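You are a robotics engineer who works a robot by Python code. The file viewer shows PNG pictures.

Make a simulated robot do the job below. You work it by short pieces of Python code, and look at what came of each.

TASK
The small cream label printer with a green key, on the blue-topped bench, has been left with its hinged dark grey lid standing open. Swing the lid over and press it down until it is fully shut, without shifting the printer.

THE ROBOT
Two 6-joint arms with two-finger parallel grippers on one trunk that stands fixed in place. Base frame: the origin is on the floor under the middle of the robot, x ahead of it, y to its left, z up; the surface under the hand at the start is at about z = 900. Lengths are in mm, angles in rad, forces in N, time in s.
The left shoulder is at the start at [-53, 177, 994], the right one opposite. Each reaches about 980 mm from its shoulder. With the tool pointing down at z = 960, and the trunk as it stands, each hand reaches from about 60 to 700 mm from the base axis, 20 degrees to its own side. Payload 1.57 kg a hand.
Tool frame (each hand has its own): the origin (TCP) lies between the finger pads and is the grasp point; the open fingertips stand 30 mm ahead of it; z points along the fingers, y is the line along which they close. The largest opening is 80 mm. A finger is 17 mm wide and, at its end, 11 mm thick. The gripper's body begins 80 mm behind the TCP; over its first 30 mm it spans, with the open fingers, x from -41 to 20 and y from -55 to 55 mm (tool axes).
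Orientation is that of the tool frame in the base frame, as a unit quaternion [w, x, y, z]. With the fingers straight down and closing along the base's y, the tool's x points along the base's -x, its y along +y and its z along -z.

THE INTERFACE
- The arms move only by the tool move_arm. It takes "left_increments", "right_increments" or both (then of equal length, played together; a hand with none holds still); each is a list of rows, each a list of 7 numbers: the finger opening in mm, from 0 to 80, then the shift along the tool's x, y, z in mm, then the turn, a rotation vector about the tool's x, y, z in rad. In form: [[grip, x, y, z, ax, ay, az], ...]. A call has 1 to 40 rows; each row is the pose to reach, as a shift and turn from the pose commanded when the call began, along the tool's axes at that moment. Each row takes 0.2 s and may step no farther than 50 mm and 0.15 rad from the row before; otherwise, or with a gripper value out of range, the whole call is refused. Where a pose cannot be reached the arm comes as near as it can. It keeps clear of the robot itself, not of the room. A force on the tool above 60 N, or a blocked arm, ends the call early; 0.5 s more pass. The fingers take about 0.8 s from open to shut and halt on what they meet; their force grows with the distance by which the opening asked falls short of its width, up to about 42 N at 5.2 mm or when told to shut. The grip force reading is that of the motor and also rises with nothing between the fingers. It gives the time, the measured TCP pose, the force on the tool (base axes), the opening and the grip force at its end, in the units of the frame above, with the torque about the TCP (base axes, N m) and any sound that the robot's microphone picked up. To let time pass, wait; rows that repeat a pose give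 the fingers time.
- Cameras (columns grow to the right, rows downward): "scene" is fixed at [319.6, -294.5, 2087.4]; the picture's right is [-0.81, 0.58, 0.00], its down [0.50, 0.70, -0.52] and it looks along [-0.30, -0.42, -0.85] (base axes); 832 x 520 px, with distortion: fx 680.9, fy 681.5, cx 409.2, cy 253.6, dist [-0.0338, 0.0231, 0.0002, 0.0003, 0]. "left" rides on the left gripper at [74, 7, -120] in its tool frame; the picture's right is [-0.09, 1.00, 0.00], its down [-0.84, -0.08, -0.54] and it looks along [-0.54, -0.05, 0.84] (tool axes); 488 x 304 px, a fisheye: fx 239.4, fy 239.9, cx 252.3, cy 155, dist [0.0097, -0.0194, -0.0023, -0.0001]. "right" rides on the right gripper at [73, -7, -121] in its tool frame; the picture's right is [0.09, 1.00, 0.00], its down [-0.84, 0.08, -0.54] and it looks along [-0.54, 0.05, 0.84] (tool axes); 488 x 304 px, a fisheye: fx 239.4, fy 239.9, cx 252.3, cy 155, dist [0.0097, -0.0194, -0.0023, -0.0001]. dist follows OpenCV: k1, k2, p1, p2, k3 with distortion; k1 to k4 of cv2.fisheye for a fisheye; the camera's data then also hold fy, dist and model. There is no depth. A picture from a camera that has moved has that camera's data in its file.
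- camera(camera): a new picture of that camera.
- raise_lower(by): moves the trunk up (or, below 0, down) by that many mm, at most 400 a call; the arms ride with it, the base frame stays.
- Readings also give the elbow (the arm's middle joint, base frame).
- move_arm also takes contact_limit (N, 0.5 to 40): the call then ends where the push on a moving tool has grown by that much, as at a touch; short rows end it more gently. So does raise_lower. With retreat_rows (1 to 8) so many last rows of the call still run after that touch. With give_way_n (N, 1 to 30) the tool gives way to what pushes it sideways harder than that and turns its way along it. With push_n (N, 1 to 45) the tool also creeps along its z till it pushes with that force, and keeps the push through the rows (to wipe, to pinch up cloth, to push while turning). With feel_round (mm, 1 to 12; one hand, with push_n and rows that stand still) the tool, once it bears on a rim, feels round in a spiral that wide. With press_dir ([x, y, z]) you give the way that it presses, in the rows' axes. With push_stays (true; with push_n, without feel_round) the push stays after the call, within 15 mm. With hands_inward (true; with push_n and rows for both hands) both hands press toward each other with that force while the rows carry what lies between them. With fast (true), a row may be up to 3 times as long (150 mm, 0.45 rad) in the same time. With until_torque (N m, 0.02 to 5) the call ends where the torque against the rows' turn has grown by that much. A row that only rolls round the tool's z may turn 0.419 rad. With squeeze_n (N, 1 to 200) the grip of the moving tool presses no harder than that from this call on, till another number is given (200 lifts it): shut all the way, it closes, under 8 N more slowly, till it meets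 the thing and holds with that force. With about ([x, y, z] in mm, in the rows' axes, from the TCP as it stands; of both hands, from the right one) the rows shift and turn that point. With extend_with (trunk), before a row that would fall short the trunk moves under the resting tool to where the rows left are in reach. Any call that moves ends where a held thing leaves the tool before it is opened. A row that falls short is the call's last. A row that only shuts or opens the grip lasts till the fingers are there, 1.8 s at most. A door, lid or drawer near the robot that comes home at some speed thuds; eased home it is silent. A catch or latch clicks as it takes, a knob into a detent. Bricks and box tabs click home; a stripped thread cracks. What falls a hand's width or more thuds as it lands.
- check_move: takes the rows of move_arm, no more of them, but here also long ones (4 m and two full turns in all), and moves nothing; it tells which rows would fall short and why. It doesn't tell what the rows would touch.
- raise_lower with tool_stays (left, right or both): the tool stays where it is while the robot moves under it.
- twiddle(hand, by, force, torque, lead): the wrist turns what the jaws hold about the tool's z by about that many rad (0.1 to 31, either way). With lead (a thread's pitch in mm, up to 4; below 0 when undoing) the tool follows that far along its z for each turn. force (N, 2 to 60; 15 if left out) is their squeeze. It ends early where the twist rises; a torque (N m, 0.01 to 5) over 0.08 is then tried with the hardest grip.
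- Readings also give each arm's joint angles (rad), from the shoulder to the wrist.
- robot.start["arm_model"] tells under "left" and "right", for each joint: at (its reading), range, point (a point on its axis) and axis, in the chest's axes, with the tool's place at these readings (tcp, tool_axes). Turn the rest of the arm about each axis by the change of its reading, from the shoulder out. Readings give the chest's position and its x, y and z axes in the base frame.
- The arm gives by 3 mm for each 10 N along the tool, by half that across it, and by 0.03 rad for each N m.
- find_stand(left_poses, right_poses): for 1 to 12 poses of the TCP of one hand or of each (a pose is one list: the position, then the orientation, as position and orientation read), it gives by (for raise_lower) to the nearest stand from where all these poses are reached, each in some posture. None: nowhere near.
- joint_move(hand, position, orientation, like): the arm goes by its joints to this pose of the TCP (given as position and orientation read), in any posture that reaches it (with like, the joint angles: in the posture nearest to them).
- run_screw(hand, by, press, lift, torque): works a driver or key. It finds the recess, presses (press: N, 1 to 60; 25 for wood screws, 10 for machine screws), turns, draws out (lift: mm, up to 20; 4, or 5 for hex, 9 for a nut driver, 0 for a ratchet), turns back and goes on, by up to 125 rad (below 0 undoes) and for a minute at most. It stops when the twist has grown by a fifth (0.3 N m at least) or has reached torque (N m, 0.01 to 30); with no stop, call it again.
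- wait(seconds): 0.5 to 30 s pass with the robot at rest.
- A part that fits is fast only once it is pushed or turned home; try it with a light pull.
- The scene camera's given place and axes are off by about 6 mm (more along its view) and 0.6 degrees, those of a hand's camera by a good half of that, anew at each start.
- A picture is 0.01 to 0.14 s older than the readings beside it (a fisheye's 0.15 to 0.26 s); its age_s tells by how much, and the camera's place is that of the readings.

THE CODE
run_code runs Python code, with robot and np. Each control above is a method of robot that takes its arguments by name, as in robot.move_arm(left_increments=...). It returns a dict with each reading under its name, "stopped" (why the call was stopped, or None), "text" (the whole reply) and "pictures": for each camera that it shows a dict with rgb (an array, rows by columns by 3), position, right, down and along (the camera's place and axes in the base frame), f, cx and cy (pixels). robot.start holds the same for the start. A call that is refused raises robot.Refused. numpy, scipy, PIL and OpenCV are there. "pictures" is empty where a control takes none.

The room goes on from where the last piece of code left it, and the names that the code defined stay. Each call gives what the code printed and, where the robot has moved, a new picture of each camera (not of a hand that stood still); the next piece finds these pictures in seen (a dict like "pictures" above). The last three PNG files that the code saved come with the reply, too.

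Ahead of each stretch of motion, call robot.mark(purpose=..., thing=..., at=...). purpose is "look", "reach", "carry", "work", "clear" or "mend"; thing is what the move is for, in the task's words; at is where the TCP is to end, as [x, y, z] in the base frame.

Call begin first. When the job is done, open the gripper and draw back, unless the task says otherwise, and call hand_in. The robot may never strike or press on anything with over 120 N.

Request:
begin()

```text
The code runs in /workdir/runs/start0.
time: 0.0
left_position: [346.3, -48.8, 1315.9]
left_orientation: [0.001, -0.001, 1.0, 0.0]
left_wrist_force: [0.2, 0.2, 0.1]
left_torque: [0.0, 0.0, -0.01]
left_finger_gap: 80.1
left_finger_force: 0.2
left_joint angles: [-0.613, 0.422, 0.0, 0.496, -0.082, 1.456, 0.618]
left_elbow: [104.4, 95.7, 1286.1]
right_position: [-46.9, -535.3, 1314.6]
right_orientation: [0.0, 0.0, 1.0, 0.0]
right_wrist_force: [-0.3, -0.5, -0.5]
right_torque: [0.01, -0.02, 0.0]
right_finger_gap: 80.1
right_finger_force: 0.0
right_joint angles: [1.759, 0.038, 0.0, 0.918, 0.138, 1.597, -1.758]
right_elbow: [-8.4, -188.5, 1335.1]
trunk travel left (down, up): [-277.0, 51.0]
chest position: [-84.5, 1.2, 998.7]
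chest axes: [[0.9901, -0.0002, -0.1403], [0.0002, 1.0, 0.0], [0.1403, 0.0, 0.9901]]
at 0 s; pictures: scene, right, left
```

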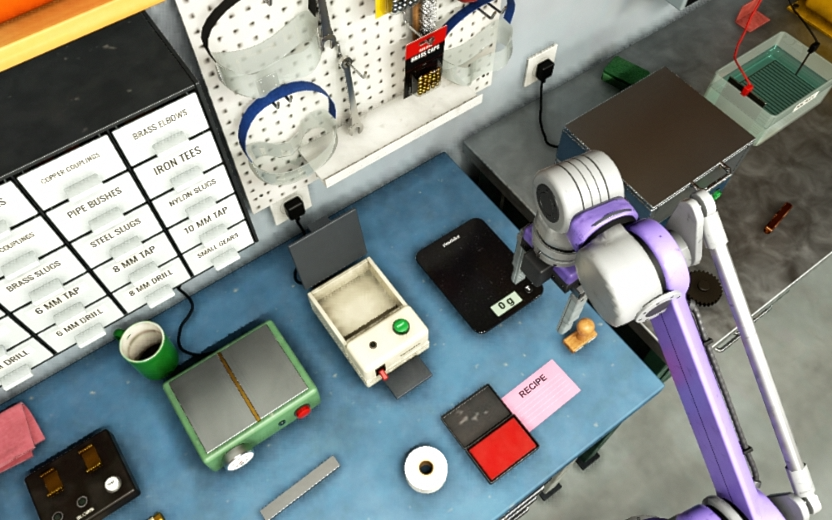

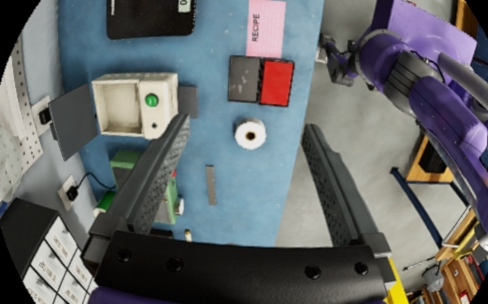

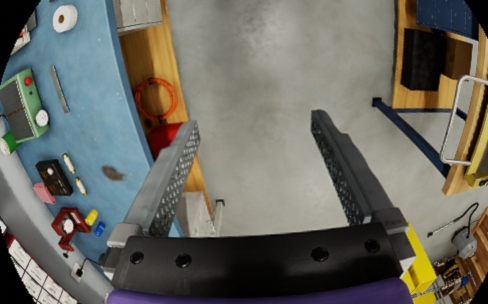

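```python
import cv2, numpy as np
from PIL import Image
S=robot.start
print(S.keys())
print(S['text'])
P=S['pictures']
for k,v in P.items():
    print(k,{a:(b if a!='rgb' else b.shape) for a,b in v.items()})
print(S['arm_model'])
def crop(p,box,sc,name):
    im=Image.fromarray(p['rgb']).crop(box)
    im=im.resize((im.width*sc,im.height*sc),Image.BICUBIC); im.save(name)
crop(P['scene'],(270,190,450,410),5,'a.png')
crop(P['right'],(30,50,220,180),6,'b.png')
```

```text
dict_keys(['stopped', 'text', 'time', 'left_position', 'left_orientation', 'left_wrist_force', 'left_torque', 'left_finger_gap', 'left_finger_force', 'left_joint angles', 'left_elbow', 'right_position', 'right_orientation', 'right_wrist_force', 'right_torque', 'right_finger_gap', 'right_finger_force', 'right_joint angles', 'right_elbow', 'trunk travel left (down, up)', 'chest position', 'chest axes', 'pictures', 'arm_model'])
time: 0.0
left_position: [346.3, -48.8, 1315.9]
left_orientation: [0.001, -0.001, 1.0, 0.0]
left_wrist_force: [0.2, 0.2, 0.1]
left_torque: [0.0, 0.0, -0.01]
left_finger_gap: 80.1
left_finger_force: 0.2
left_joint angles: [-0.613, 0.422, 0.0, 0.496, -0.082, 1.456, 0.618]
left_elbow: [104.4, 95.7, 1286.1]
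right_position: [-46.9, -535.3, 1314.6]
right_orientation: [0.0, 0.0, 1.0, 0.0]
right_wrist_force: [-0.3, -0.5, -0.5]
right_torque: [0.01, -0.02, 0.0]
right_finger_gap: 80.1
right_finger_force: 0.0
right_joint angles: [1.759, 0.038, 0.0, 0.918, 0.138, 1.597, -1.758]
right_elbow: [-8.4, -188.5, 1335.1]
trunk travel left (down, up): [-277.0, 51.0]
chest position: [-84.5, 1.2, 998.7]
chest axes: [[0.9901, -0.0002, -0.1403], [0.0002, 1.0, 0.0], [0.1403, 0.0, 0.9901]]
scene {'position': array([ 319.6, -294.5, 2087.4]), 'right': array([-0.8148,  0.5797,  0.    ]), 'down': array([ 0.4956,  0.6965, -0.519 ]), 'along': array([-0.3009, -0.4229, -0.8548]), 'f': 680.9, 'cx': 409.2, 'cy': 253.6, 'fy': 681.5, 'dist': array([-0.0338,  0.0231,  0.0002,  0.0003,  0.    ]), 'model': 'radial', 'age_s': 0.09, 'rgb': (520, 832, 3)}
right {'position': array([-120.8, -541.5, 1433.9]), 'right': array([-9.220e-02,  9.958e-01,  8.000e-04]), 'down': array([0.8371, 0.0771, 0.5416]), 'along': array([ 0.5392,  0.0506, -0.8406]), 'f': 239.4, 'cx': 252.3, 'cy': 155.0, 'fy': 239.9, 'dist': array([ 0.0097, -0.0194, -0.0023, -0.0001]), 'model': 'fisheye', 'age_s': 0.213, 'rgb': (304, 488, 3)}
left {'position': array([ 273.6,  -41.8, 1437.1]), 'right': array([ 9.370e-02,  9.956e-01, -9.000e-04]), 'down': array([ 0.836 , -0.0782,  0.5432]), 'along': array([ 0.5407, -0.0516, -0.8397]), 'f': 239.4, 'cx': 252.3, 'cy': 155.0, 'fy': 239.9, 'dist': array([ 0.0097, -0.0194, -0.0023, -0.0001]), 'model': 'fisheye', 'age_s': 0.197, 'rgb': (304, 488, 3)}
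{'left': {'at': [-0.61296, 0.42324, 0.0, 0.4955, -0.08133, 1.45578, 0.6175], 'range': [[-2.25147, 2.25147], [-0.90757, 1.46608], [0.0, 0.0], [0.48869, 2.9147], [-2.86234, 2.86234], [-2.00713, 2.00713], [-3.00197, 3.00197]], 'point': [[30.0, 176.6, -161.9], [30.0, 176.6, 0.0], [64.6, 152.2, 93.9], [145.3, 95.5, 312.9], [268.5, 8.8, 591.6], [350.3, -48.7, 591.6], [359.4, -48.7, 527.3]], 'axis': [[0.0, 0.0, 1.0], [0.0, 0.0, 0.0], [0.0, 0.0, 0.0], [0.0, 0.0, 0.0], [-0.8179, 0.5753, 0.0], [0.5734, 0.8152, 0.0813], [-0.1403, 0.0, 0.9901]], 'slides': [False, False, False, False, False, False, False], 'tcp': [381.1, -48.7, 373.8], 'tool_axes': [[-0.9901, 0.0002, -0.1403], [0.0002, 1.0, 0.0], [0.1403, 0.0, -0.9901]]}, 'right': {'at': [1.75877, 0.03822, 0.0, 0.91735, 0.13753, 1.59715, -1.75685], 'range': [[-2.25147, 2.25147], [-0.90757, 1.46608], [0.0, 0.0], [0.48869, 2.9147], [-2.86234, 2.86234], [-2.00713, 2.00713], [-3.00197, 3.00197]], 'point': [[30.0, -176.6, -161.9], [30.0, -176.6, 0.0], [29.3, -180.4, 102.9], [27.6, -189.4, 343.0], [-19.5, -436.5, 535.6], [-38.2, -534.8, 535.6], [-29.1, -534.8, 471.2]], 'axis': [[0.0, 0.0, -1.0], [0.0, 0.0, 0.0], [0.0, 0.0, 0.0], [0.0, 0.0, 0.0], [-0.1869, -0.9824, 0.0], [0.9731, -0.1852, 0.137], [0.1395, 0.0003, -0.9902]], 'slides': [False, False, False, False, False, False, False], 'tcp': [-7.5, -534.7, 317.7], 'tool_axes': [[-0.9902, 0.0001, -0.1395], [0.0001, 1.0, 0.0003], [0.1395, 0.0003, -0.9902]]}}
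at 0 s; pictures: a.png, b.png
```

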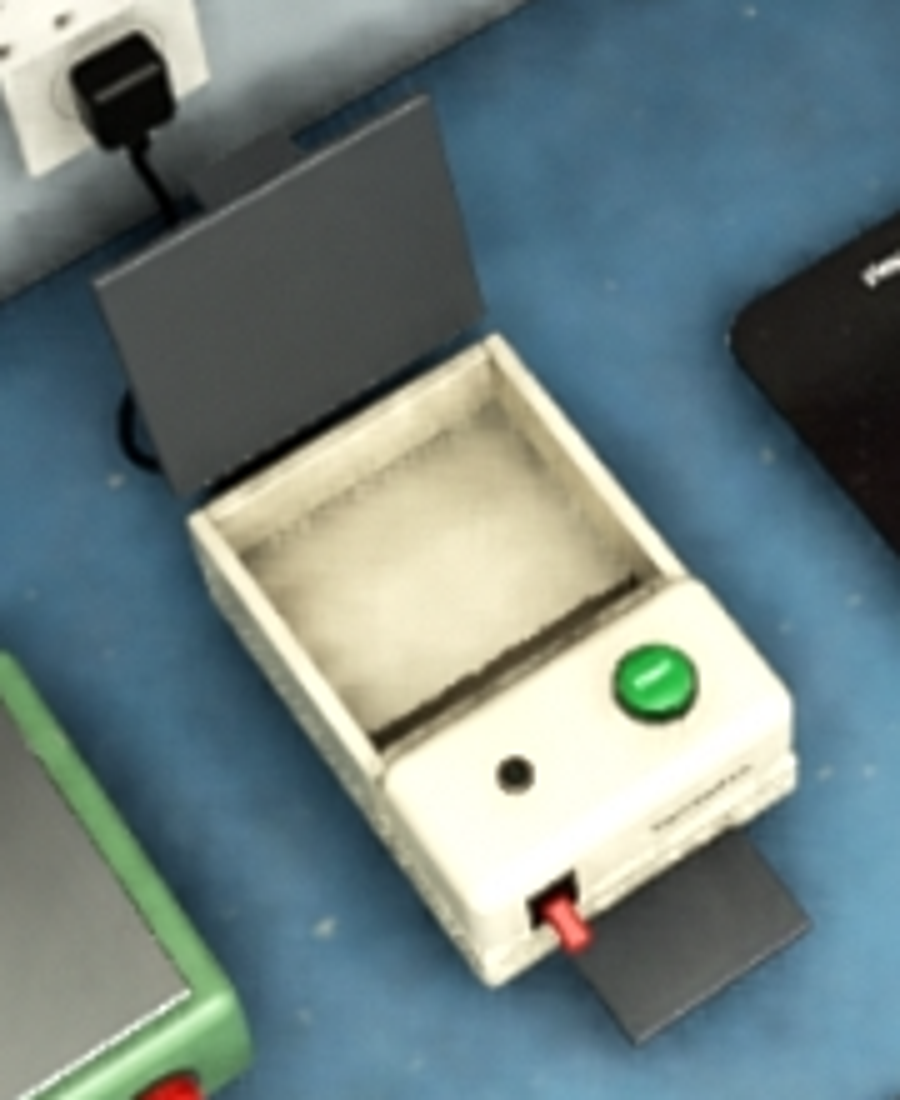

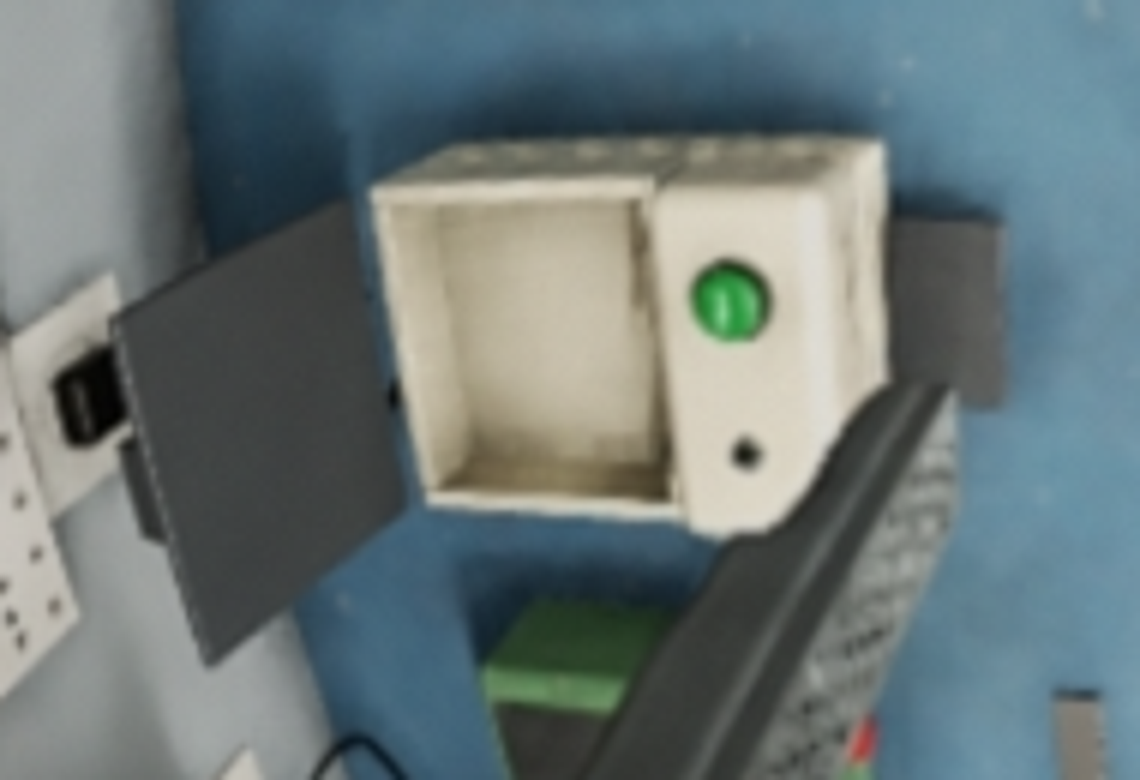

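```python
def ray(p,uv):
    K=np.array([[p['f'],0,p['cx']],[0,p['fy'],p['cy']],[0,0,1.]])
    pt=np.array(uv,float).reshape(1,1,2)
    if p['model']=='fisheye': n=cv2.fisheye.undistortPoints(pt,K,np.array(p['dist'],float))[0,0]
    else: n=cv2.undistortPoints(pt,K,np.array(p['dist'],float))[0,0]
    d=n[0]*p['right']+n[1]*p['down']+p['along']
    return np.array(p['position'],float),d/np.linalg.norm(d)
def proj(p,X):
    X=np.atleast_2d(np.array(X,float))-p['position']
    c=np.stack([X@p['right'],X@p['down'],X@p['along']],1)
    K=np.array([[p['f'],0,p['cx']],[0,p['fy'],p['cy']],[0,0,1.]])
    if p['model']=='fisheye': return cv2.fisheye.projectPoints(c.reshape(-1,1,3),np.zeros(3),np.zeros(3),K,np.array(p['dist'],float))[0][:,0]
    return cv2.projectPoints(c,np.zeros(3),np.zeros(3),K,np.array(p['dist'],float))[0][:,0]
def tri(rs):
    A=np.zeros((3,3));b=np.zeros(3)
    for o,d in rs:
        M=np.eye(3)-np.outer(d,d);A+=M;b+=M@o
    X=np.linalg.solve(A,b)
    return X,[round(float(np.linalg.norm(np.cross(X-o,d))),1) for o,d in rs]
def onz(p,uv,z):
    o,d=ray(p,uv);return o+d*(z-o[2])/d[2]
def un(uv,o,s): return ((uv[0]+.5)/s-.5+o[0],(uv[1]+.5)/s-.5+o[1])
pts={'lidtop-':((428,96),(113,320)),'lidtop+':((97,283),(208,665)),'lidbot-':((484,316),(349,200)),'lidbot+':((182,497),(405,512)),
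'back-':((497,335),(372,188)),'back+':((190,520),(428,503)),'key':((655,680),(730,302)),'led':((515,773),(745,453)),
'tray-':((811,925),(1003,220)),'tray+':((637,1043),(1003,405)),'mid-':((688,576),(655,180)),'mid+':((377,778),(678,519)),'tab-':((283,128),(120,445)),'tab+':((186,180),(143,535)),'footfront-':((797,785),(884,142))}
for k,(a,b) in pts.items():
    X,e=tri([ray(P['scene'],un(a,(270,190),5)),ray(P['right'],un(b,(30,50),6))])
    print(k,X.round(1),e)
for k,(a,b) in {'roll':((426,467),(250.5,135)),'padcorner':((491.5,484),(288,106.5)),'plug':((293,206),(44,116))}.items():
    X,e=tri([ray(P['scene'],a),ray(P['right'],b)]);print(k,X.round(1),e)
crop(P['scene'],(150,0,600,330),3,'a.png')
crop(P['right'],(0,0,488,304),3,'b.png')
```

```text
lidtop- [   2.9 -900.9 1119.9] [0.3, 0.3]
lidtop+ [ 133.1 -906.5 1114.2] [1.1, 1.1]
lidbot- [   3.3 -876.4 1010.4] [1.6, 1.6]
lidbot+ [ 132.4 -880.7 1004.2] [2.9, 2.9]
back- [   1.6 -871.  1002.3] [1.5, 1.5]
back+ [ 133.4 -875.7  994.4] [2.5, 2.5]
key [  38.5 -718.6 1016.5] [3.9, 3.9]
led [  96.1 -720.7 1010. ] [4.4, 4.4]
tray- [  30.  -639.9  942. ] [6.7, 6.7]
tray+ [ 104.6 -641.   938.3] [6.6, 6.6]
mid- [   1.7 -749.9 1002.3] [3.2, 3.2]
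mid+ [ 132.5 -755.4  995. ] [6.8, 6.8]
tab- [  49.4 -922.5 1112.7] [1.1, 1.1]
tab+ [  86.2 -927.7 1108.2] [0.1, 0.1]
footfront- [   2.3 -684.1  944.8] [5.5, 5.5]
roll [ 136.  -514.5  944.8] [7.2, 7.2]
padcorner [  63.  -433.8  925.7] [9.3, 9.3]
plug [   68.4 -1025.3  1038. ] [0.8, 0.8]
at 0 s; pictures: a.png, b.png
```

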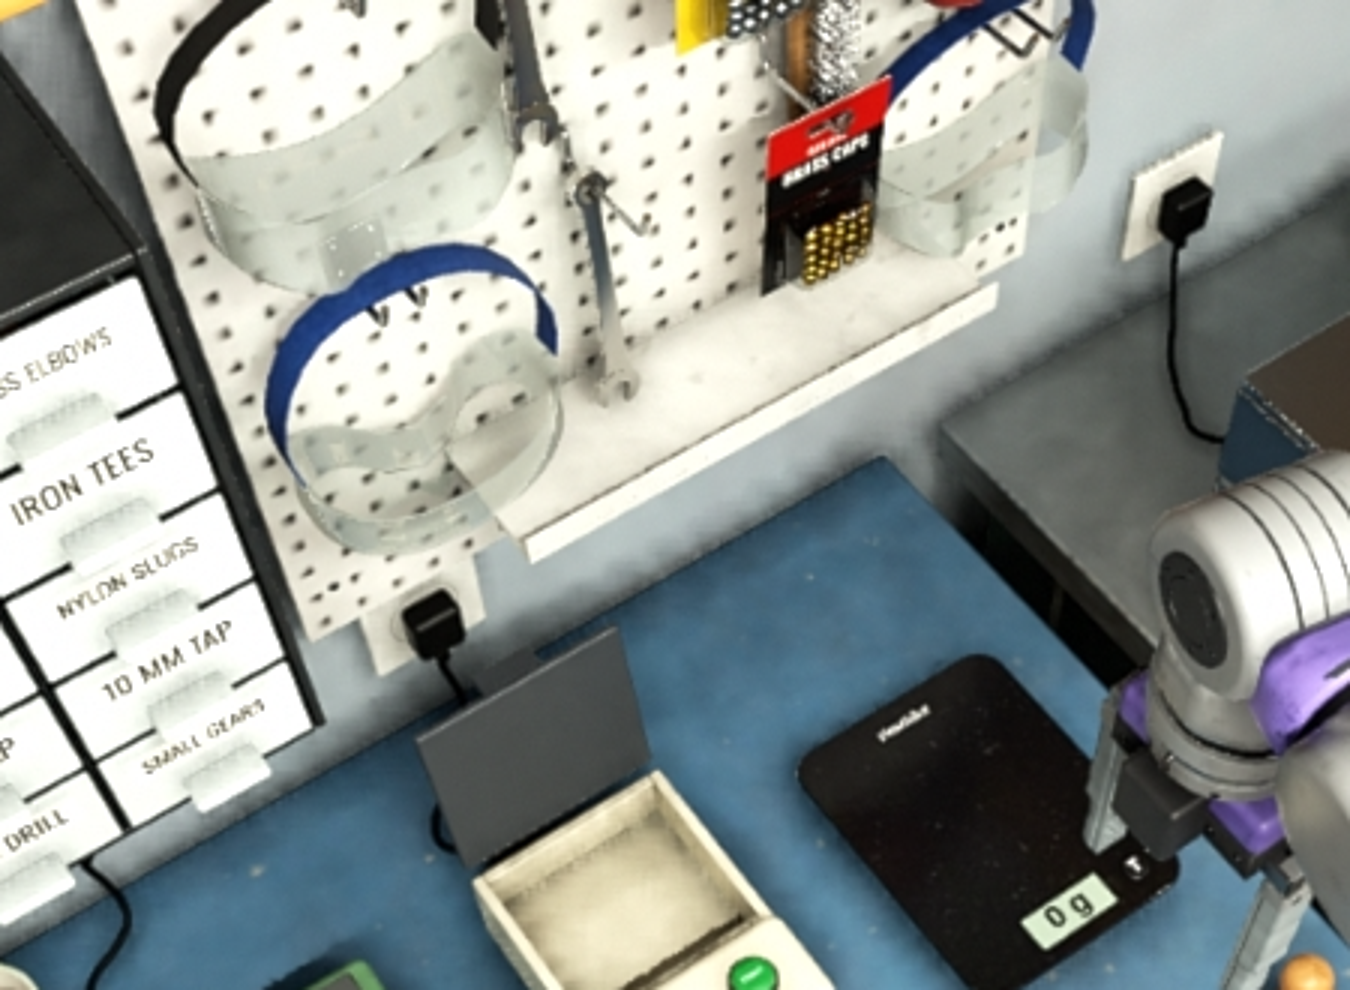

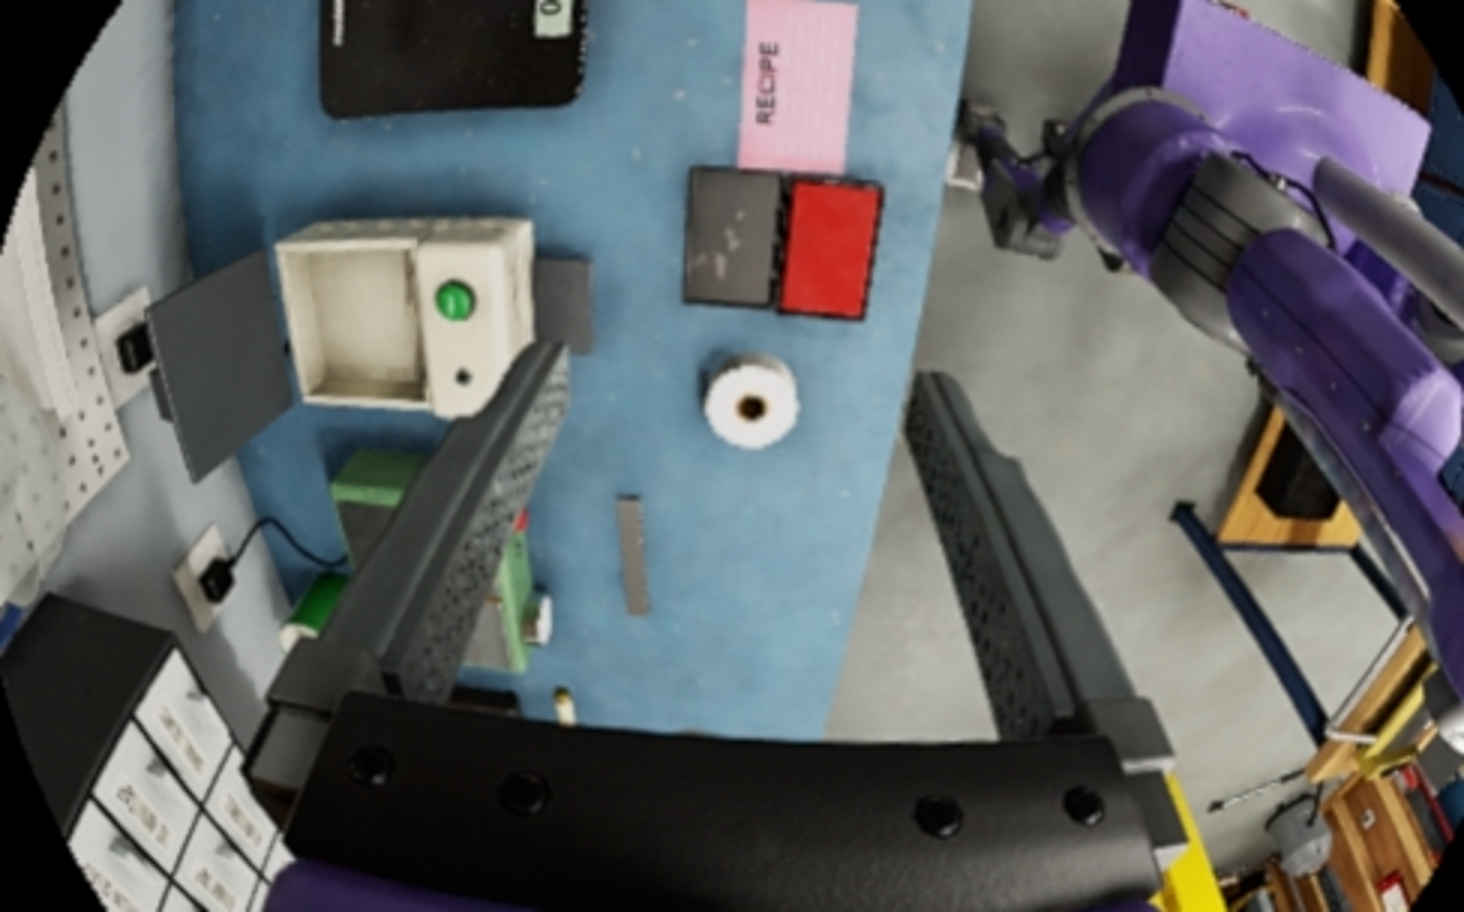

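```python
crop(P['right'],(0,20,130,260),5,'a.png')
crop(P['left'],(0,0,170,260),4,'b.png')
crop(P['scene'],(100,290,680,520),3,'c.png')
```

```text
at 0 s; pictures: a.png, b.png, c.png
```

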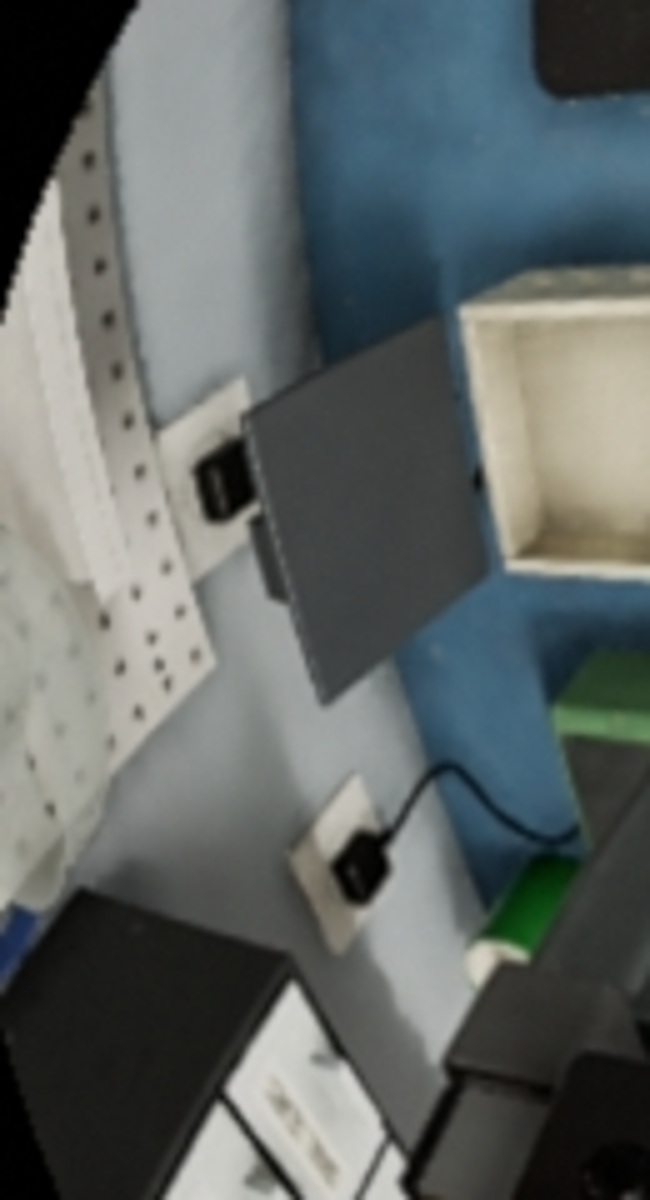

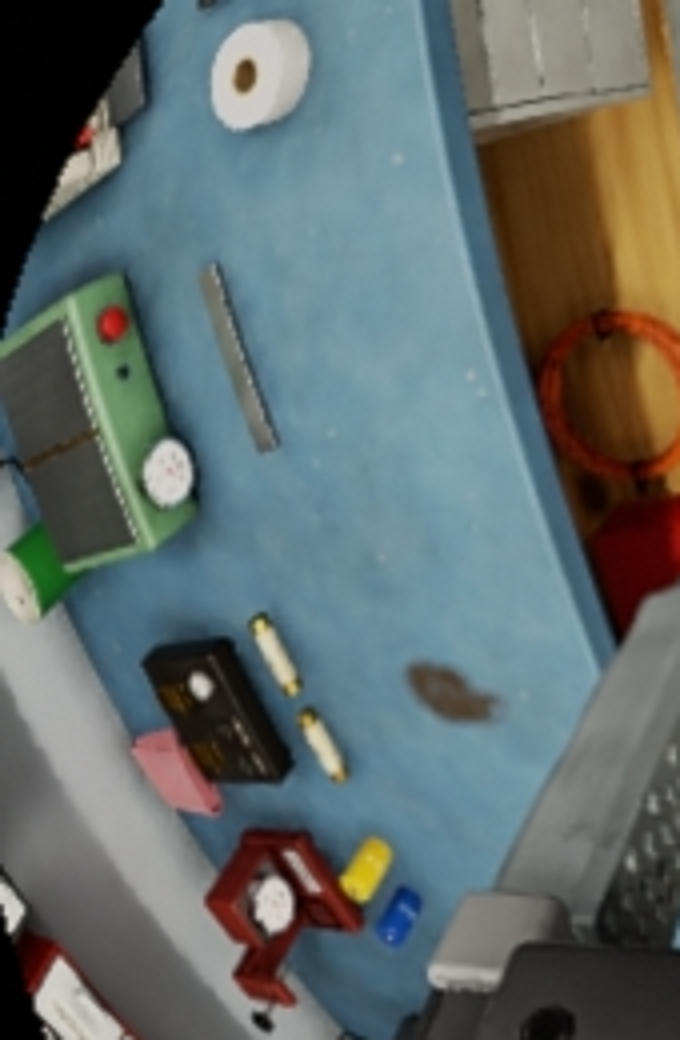

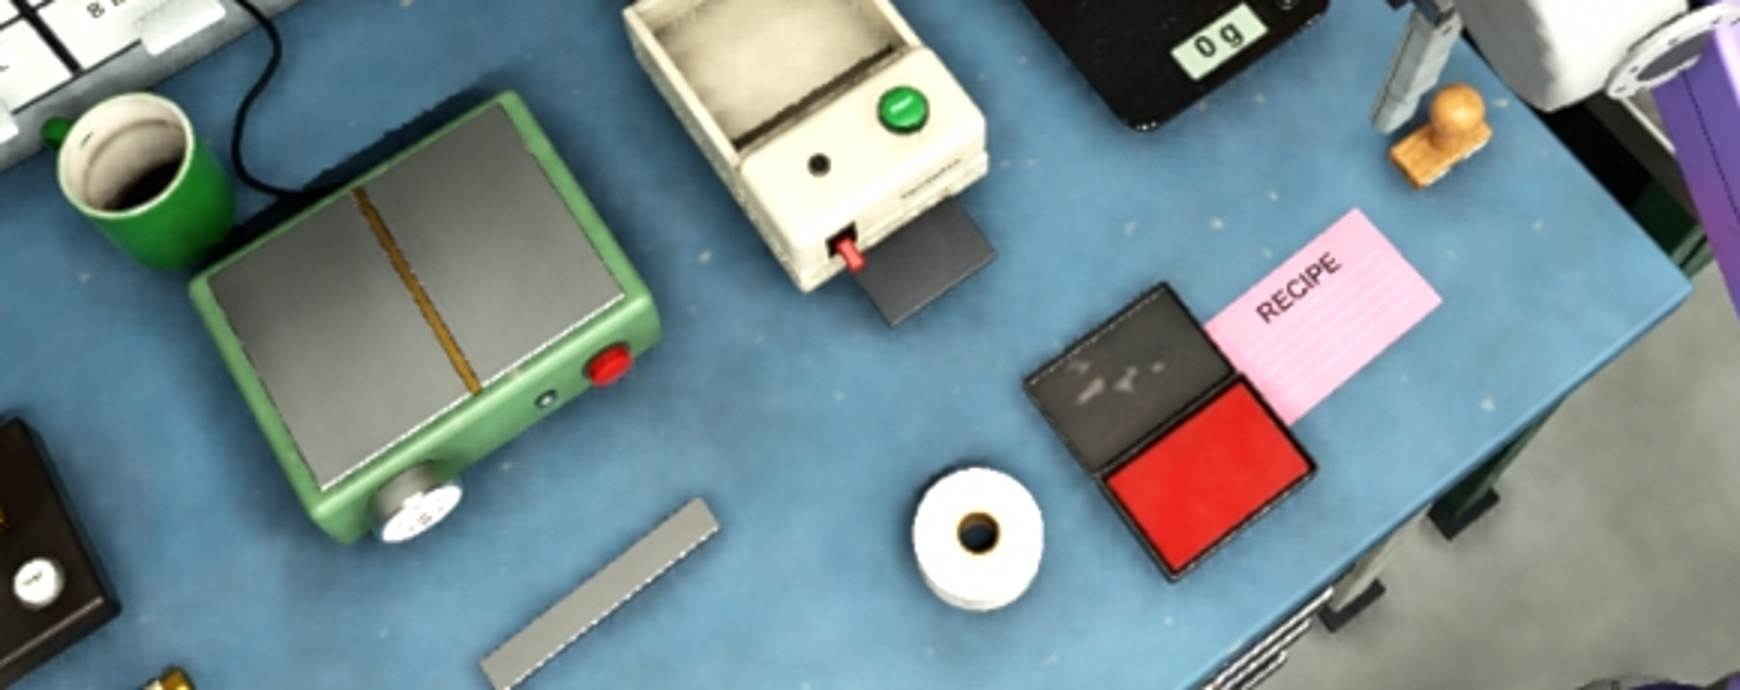

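```python
from scipy.optimize import least_squares
from scipy.spatial.transform import Rotation as Rot
obs={}
for k,(a,b) in pts.items():
    obs[k]={'scene':un(a,(270,190),5),'right':un(b,(30,50),6)}
sc=lambda u:un(u,(100,290),3); sw=lambda u:un(u,(150,0),3); r3=lambda u:un(u,(0,0),3); r5=lambda u:un(u,(0,20),5); l4=lambda u:un(u,(0,0),4)
obs['roll']={'scene':sc((978,532)),'right':r3((751,407)),'left':l4((245,75))}
obs['rul1']={'scene':sc((709,511)),'right':r3((628,497)),'left':l4((210,268))}
obs['rul2']={'scene':sc((490,680)),'right':r3((637,613)),'left':l4((267,448))}
obs['pad1']={'scene':sc((1174,578)),'right':r3((864,320))}
obs['pad2']={'scene':sc((1023,385)),'right':r3((684,302))}
obs['card1']={'scene':sc((1442,299)),'right':r3((857,5))}
obs['redbtn']={'scene':sc((610,367)),'left':l4((114,323))}
obs['knob']={'scene':sc((421,514)),'left':l4((167,472)),'right':r3((545,620))}
obs['wb']={'scene':sc((37,580)),'left':l4((200,686))}
obs['pegc']={'scene':sw((309,640)),'right':r5((215,662))}
obs['plug']={'scene':sw((433,625)),'right':r5((226,483))}
obs['sock1']={'scene':sw((485,616)),'right':r5((244,378))}
obs['shelf']={'scene':sw((530,562)),'right':r5((126,577))}
obs['cab']={'scene':sw((144,246)),'right':r5((290,955))}
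cams={'scene':(P['scene'],'scene'),'right':(P['right'],'right'),'left':(P['left'],'left')}
def corr(p,c):
    B=np.stack([p['right'],p['down'],p['along']],1)
    B2=B@Rot.from_rotvec(c[3:]).as_matrix()
    q=dict(p);q['position']=p['position']+B@c[:3];q['right'],q['down'],q['along']=B2.T
    return q
print(proj(P['scene'],[[-46.9,-535.3+45,1284.6],[-46.9,-535.3-45,1284.6]]), proj(P['right'],[[-46.9,-535.3+43,1284.6],[-46.9,-535.3-43,1284.6]]))
known=[('scene',[-46.9,-535.3+44,1284.6],sc((1384,125)))]
def solve(extra=None):
    names=list(obs)
    X0=np.array([tri([ray(cams[c][0],u) for c,u in obs[n].items()])[0] for n in names])
    def unpack(v):
        C={'scene':v[:6],'right':v[6:12],'left':v[12:18]}
        return C,dict(zip(names,v[18:].reshape(-1,3)))
    def res(v):
        C,X=unpack(v);r=[]
        for cn,(p,m) in cams.items():
            q=corr(p,C[m]); ns=[n for n in names if cn in obs[n]]
            if ns: r+=list(((proj(q,[X[n] for n in ns])-np.array([obs[n][cn] for n in ns]))/0.6).ravel())
            for kc,kx,ku in known:
                if kc==cn: r+=list((proj(q,kx)[0]-ku)/2.)
        r+=list(C['scene'][:3]/[4,4,7])+list(C['scene'][3:]/0.007)
        for m in('right','left'): r+=list(C[m][:3]/2.2)+list(C[m][3:]/0.004)
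        for a,b in [('lidtop-','lidtop+'),('lidbot-','lidbot+'),('back-','back+'),('tray-','tray+'),('back-','mid-'),('rul1','rul2'),('rul1','card1')]:
            r.append((X[a][2]-X[b][2])/1.5)
        return np.array(r)
    s=least_squares(res,np.r_[np.zeros(18),X0.ravel()],loss='soft_l1',x_scale='jac')
    C,X=unpack(s.x)
    print(s.cost,{k:v.round(4) for k,v in C.items()})
    for n in names: print(n,X[n].round(1))
    return C,X
C,X=solve()
crop(P['scene'],(495,220,605,345),8,'a.png')
```

```text
[[552.31819122 329.92965065]
 [507.81637966 280.29677382]] [[310.96470066 133.74694065]
 [190.24028719 123.83792145]]
152.3533353386202 {'scene': array([-1.8940e+00, -1.2239e+00, -2.1942e+00, -2.1000e-03, -1.3800e-02,
        9.0000e-04]), 'right': array([ 1.2017e+00, -1.4062e+00, -1.0161e+00,  9.0000e-04,  7.0000e-04,
       -1.1000e-03]), 'left': array([-8.097e-01, -1.168e-01, -5.095e-01,  1.800e-03, -2.000e-03,
       -3.000e-04])}
lidtop- [  10.8 -926.4 1095.8]
lidtop+ [ 146.1 -927.1 1095.8]
lidbot- [  11.4 -903.2  977. ]
lidbot+ [ 146.2 -902.8  977.2]
back- [   9.5 -898.1  967.6]
back+ [ 147.2 -897.6  967.5]
key [  48.  -734.8  987.5]
led [ 107.8 -735.3  984.5]
tray- [  38.6 -651.6  911.8]
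tray+ [ 115.9 -651.6  911.8]
mid- [   9.4 -770.1  967.7]
mid+ [ 145.8 -769.3  969.1]
tab- [  59.3 -947.1 1091.1]
tab+ [  97.6 -951.  1087.5]
footfront- [   9.9 -699.7  909.7]
roll [ 147.2 -520.2  925.3]
rul1 [ 263.5 -624.   900.1]
rul2 [ 412.4 -615.9  900.2]
pad1 [  69.9 -438.8  910.9]
pad2 [  71.6 -579.4  902.3]
card1 [-167.8 -475.1  900.3]
redbtn [ 268.3 -718.4  935.4]
knob [ 398.2 -705.9  937.6]
wb [ 590.2 -794.   942.8]
pegc [  158.7 -1052.5  1058. ]
plug [   80.  -1050.4  1012. ]
sock1 [   38.5 -1065.9   969. ]
shelf [  46.7 -951.3 1162.3]
cab [  151.9 -1133.9  1320.3]
at 0 s; pictures: a.png
```

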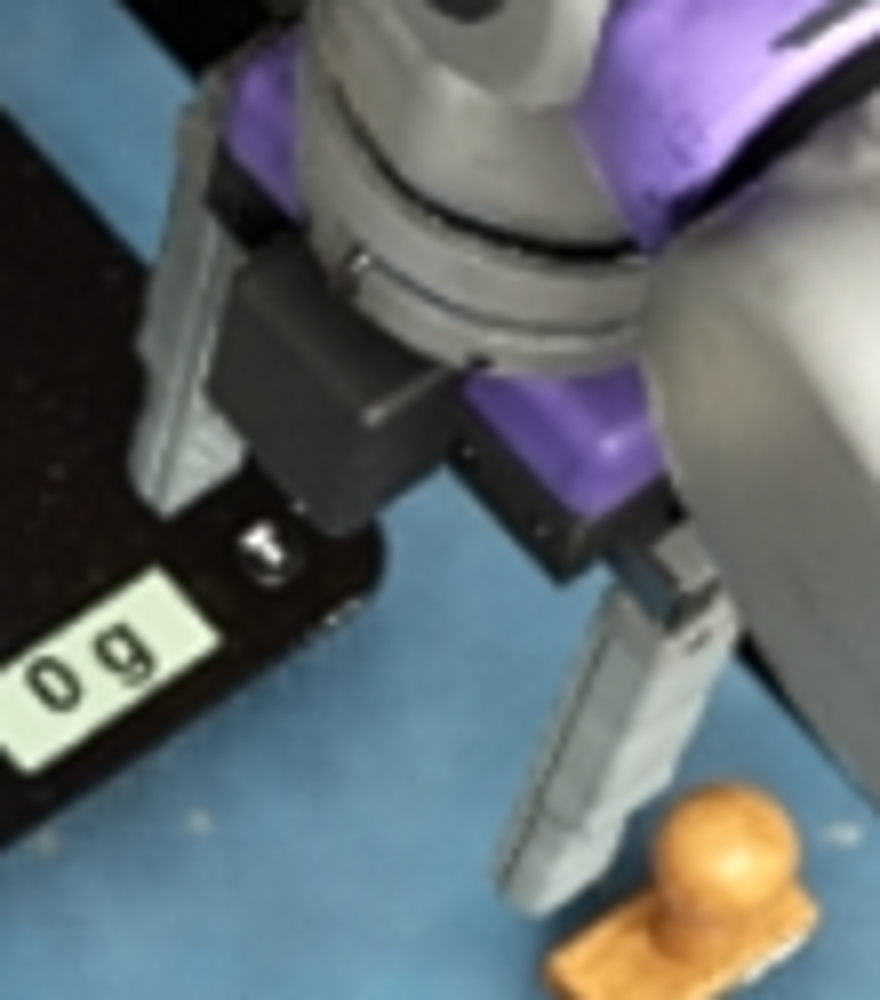

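```python
obs.pop('cab')
C,X=solve()
qs=corr(P['scene'],C['scene']);qr=corr(P['right'],C['right'])
def ony(p,uv,y):
    o,d=ray(p,uv);return o+d*(y-o[1])/d[1]
print('hook',ony(qs,sw((400,305)),-1050),'strap top',ony(qs,sw((385,260)),-1040))
for y in (-880,-900,-920,-940): print(y,'lens low front',ony(qs,sw((460,535)),y).round(),'upper goggles',ony(qs,sw((410,262)),y).round(), ony(qr,r5((108,680)),y).round())
print('cab',tri([ray(qs,sw((322,722))),ray(qr,r5((290,955)))]))
def quat(R):
    q=Rot.from_matrix(R).as_quat();return [q[3],q[0],q[1],q[2]]
def Rq(q): return Rot.from_quat([q[1],q[2],q[3],q[0]]).as_matrix()
R0=np.diag([-1.,1,-1])
def Rt(tilt,roll=0,yaw=0):
    # tilt: fingers lean toward -y
    return Rot.from_euler('z',yaw,degrees=True).as_matrix()@Rot.from_euler('x',-tilt,degrees=True).as_matrix()@R0@Rot.from_euler('z',roll,degrees=True).as_matrix()
print(Rt(45).round(2),Rt(45,90).round(2),Rt(45,-90).round(2))
cur=[np.array(S['right_position']),Rq(S['right_orientation'])]
def row(g,p,R,base=None):
    p0,Rb=base or cur
    return [float(g)]+list(map(float,Rb.T@(np.array(p)-p0)))+list(map(float,Rot.from_matrix(Rb.T@R).as_rotvec()))
for roll in (0,-90,90):
  for tilt in (20,35,50,65):
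    R=Rt(tilt,roll); tip=np.array([35,-945,1075.])
    print(roll,tilt,robot.check_move(right_increments=[row(20,tip-30*R[:,2],R)])['text'])
```

```text
10.311031165419571 {'scene': array([-9.9610e-01, -1.7616e+00, -2.5856e+00, -2.5000e-03, -1.4400e-02,
        2.0000e-03]), 'right': array([ 9.3050e-01, -1.0975e+00, -7.9670e-01,  2.0000e-03,  8.0000e-04,
       -1.0000e-03]), 'left': array([-7.560e-01, -1.311e-01, -4.163e-01,  1.700e-03, -1.800e-03,
       -2.000e-04])}
lidtop- [  10.6 -926.3 1096.1]
lidtop+ [ 145.8 -927.1 1095.9]
lidbot- [  11.2 -903.3  976.9]
lidbot+ [ 146.  -903.   977.1]
back- [   9.4 -898.3  967.5]
back+ [ 147.  -897.8  967.4]
key [  47.8 -734.9  987.3]
led [ 107.7 -735.5  984.2]
tray- [  38.6 -651.9  911.2]
tray+ [ 115.9 -651.9  911.2]
mid- [   9.2 -770.2  967.6]
mid+ [ 145.8 -769.6  968.8]
tab- [  59.  -947.  1091.3]
tab+ [  97.4 -951.1 1087.6]
footfront- [   9.8 -699.9  909.2]
roll [ 147.2 -520.4  924.6]
rul1 [ 263.6 -624.4  899.1]
rul2 [ 412.8 -616.4  899.2]
pad1 [  70.  -438.9  910. ]
pad2 [  71.6 -579.6  901.5]
card1 [-168.1 -475.1  899.2]
redbtn [ 268.3 -719.   934.6]
knob [ 398.5 -706.5  936.8]
wb [ 590.8 -795.1  941.7]
pegc [  158.4 -1052.7  1058.1]
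plug [   79.8 -1050.5  1012.1]
sock1 [   38.3 -1066.    969.1]
shelf [  46.4 -951.1 1162.7]
hook [   50.64183702 -1050.          1286.47501018] strap top [   56.40727168 -1040.          1331.19441816]
-880 lens low front [ 109. -880. 1310.] upper goggles [ 103. -880. 1487.] [  40. -880. 1233.]
-900 lens low front [ 102. -900. 1283.] upper goggles [  95. -900. 1467.] [  50. -900. 1221.]
-920 lens low front [  95. -920. 1257.] upper goggles [  88. -920. 1446.] [  59. -920. 1209.]
-940 lens low front [  88. -940. 1230.] upper goggles [  81. -940. 1425.] [  69. -940. 1197.]
cab (array([ 198.97972106, -902.79286011, 1193.57299695]), [0.9, 0.9])
[[-1.    0.    0.  ]
 [ 0.    0.71 -0.71]
 [ 0.   -0.71 -0.71]] [[-0.    1.    0.  ]
 [ 0.71  0.   -0.71]
 [-0.71 -0.   -0.71]] [[-0.   -1.    0.  ]
 [-0.71  0.   -0.71]
 [ 0.71 -0.   -0.71]]
0 20 right hand would fall short: row 1 (row 1: the arm is stretched; short by 18.0 mm and 0.017 rad; the last pose is in reach with the trunk moved by 50.0 mm; with extend_with the robot looks for a place from which the rows are in reach)
0 35 every row is in reach
0 50 every row is in reach
0 65 every row is in reach
-90 20 right hand would fall short: row 1 (row 1: joint 6 at its end (1 is at the shoulder); short by 17.0 mm and 0.07 rad; no clear posture reaches the last pose from here; it does with the tool turned by [-0.367, -0.349, 0.122] rad about the base axes; with extend_with the robot looks for a place from which the rows are in reach)
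-90 35 every row is in reach
-90 50 every row is in reach
-90 65 every row is in reach
90 20 right hand would fall short: row 1 (row 1: the arm is stretched; short by 16.0 mm and 0.052 rad; the last pose is in reach with the trunk moved by 50.0 mm; with extend_with the robot looks for a place from which the rows are in reach)
90 35 every row is in reach
90 50 every row is in reach
90 65 every row is in reach
at 0 s; pictures: scene
```

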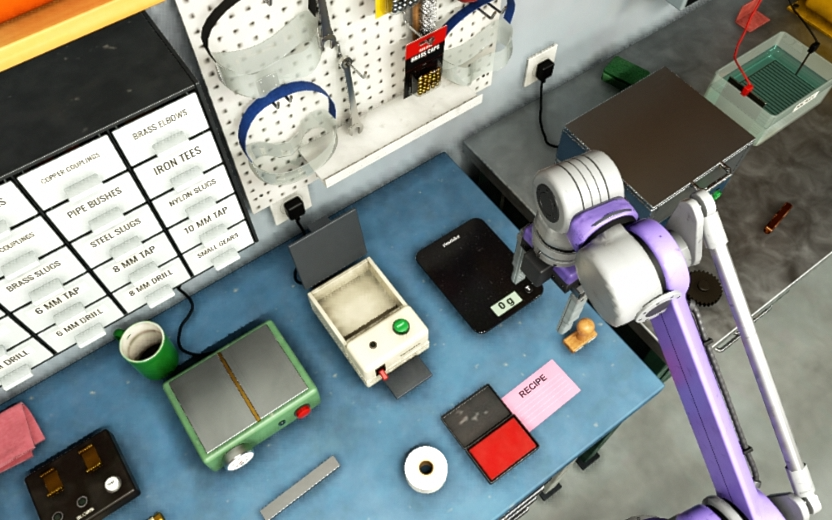

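```python
def ease(n):
    t=np.arange(1,n+1)/n
    return 0.5*(3*t**2-2*t**3)+0.5*(t-np.sin(2*np.pi*t)/(2*np.pi)*0.4)
last=None
def go(poses,check=False,**kw):
    global last
    rows=[row(g,p,R) for g,p,R in poses]
    if check: return robot.check_move(right_increments=rows)['text']
    r=robot.move_arm(right_increments=rows,**kw);last=r
    if r['stopped']: cur[0],cur[1]=np.array(r['right_position']),Rq(r['right_orientation'])
    else: cur[0],cur[1]=np.array(poses[-1][1],float),poses[-1][2]
    print('\n'.join(l for l in r['text'].split('\n') if not l.startswith('left')))
    return r
p0=cur[0].copy();p2=np.array([34,-862,1138.]);p1=p2-Rt(40)[:,2]*130
path=[(80-20*s,(1-s)**2*p0+2*s*(1-s)*p1+s*s*p2,Rt(40*min(1,s*1.1))) for s in ease(15)]
print(max(np.linalg.norm(np.diff([p0]+[p for g,p,R in path],axis=0),axis=1)))
t=go(path,check=True);print(t)
if 'every row' in t:
    robot.mark(purpose='reach',thing='lid of the label printer',at=p2.tolist())
    r=go(path)
```

```text
38.59450853627376
every row is in reach
time: 3.5
right_position: [35.8, -859.7, 1136.8]
right_orientation: [0.001, 0.001, 0.94, -0.341]
right_wrist_force: [-0.2, -0.4, -0.6]
right_torque: [-0.02, -0.01, 0.01]
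right_finger_gap: 58.8
right_finger_force: 0.0
right_joint angles: [1.489, 0.382, 0.0, 1.564, 0.073, 0.866, -1.463]
right_elbow: [3.5, -303.0, 1308.8]
right joints allow a turn about the tool's z of: [4.363, -1.396]
trunk travel left (down, up): [-277.0, 51.0]
chest position: [-84.5, 1.3, 998.7]
chest axes: [[0.9901, 0.0, -0.1403], [0.0, 1.0, -0.0001], [0.1403, 0.0001, 0.9901]]
at 4 s; pictures: scene, right
```

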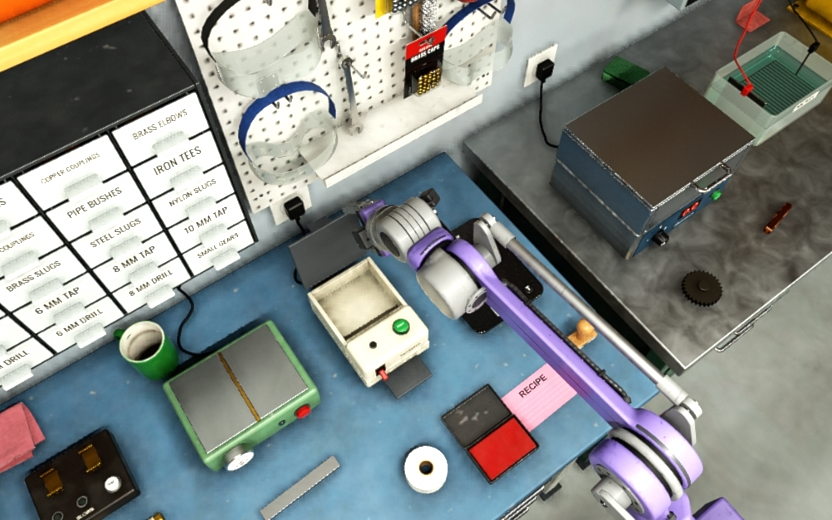

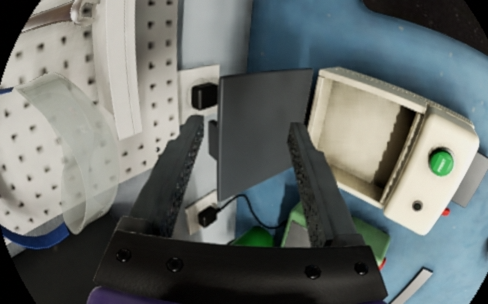

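```python
P2=dict(seen)
crop(P2['right'],(170,50,488,250),5,'a.png')
crop(P2['right'],(0,0,244,304),4,'b.png')
crop(P2['scene'],(220,70,460,330),5,'c.png')
q2=corr(P2['right'],C['right'])
for n in ['lidtop-','lidtop+','lidbot-','back-','mid-','mid+','key','led','tab-','tab+','plug','shelf','sock1']:
    print(n,((proj(q2,X[n])[0]-[170,50]+.5)*5).round())
```

```text
lidtop- [262. 139.]
lidtop+ [244. 745.]
lidbot- [710. 104.]
back- [747.  99.]
mid- [1272.  289.]
mid+ [1055.  787.]
key [1348.  552.]
led [1227.  767.]
tab- [197. 355.]
tab+ [198. 506.]
plug [171. 236.]
shelf [-147.  403.]
sock1 [246.  75.]
at 4 s; pictures: a.png, b.png, c.png
```

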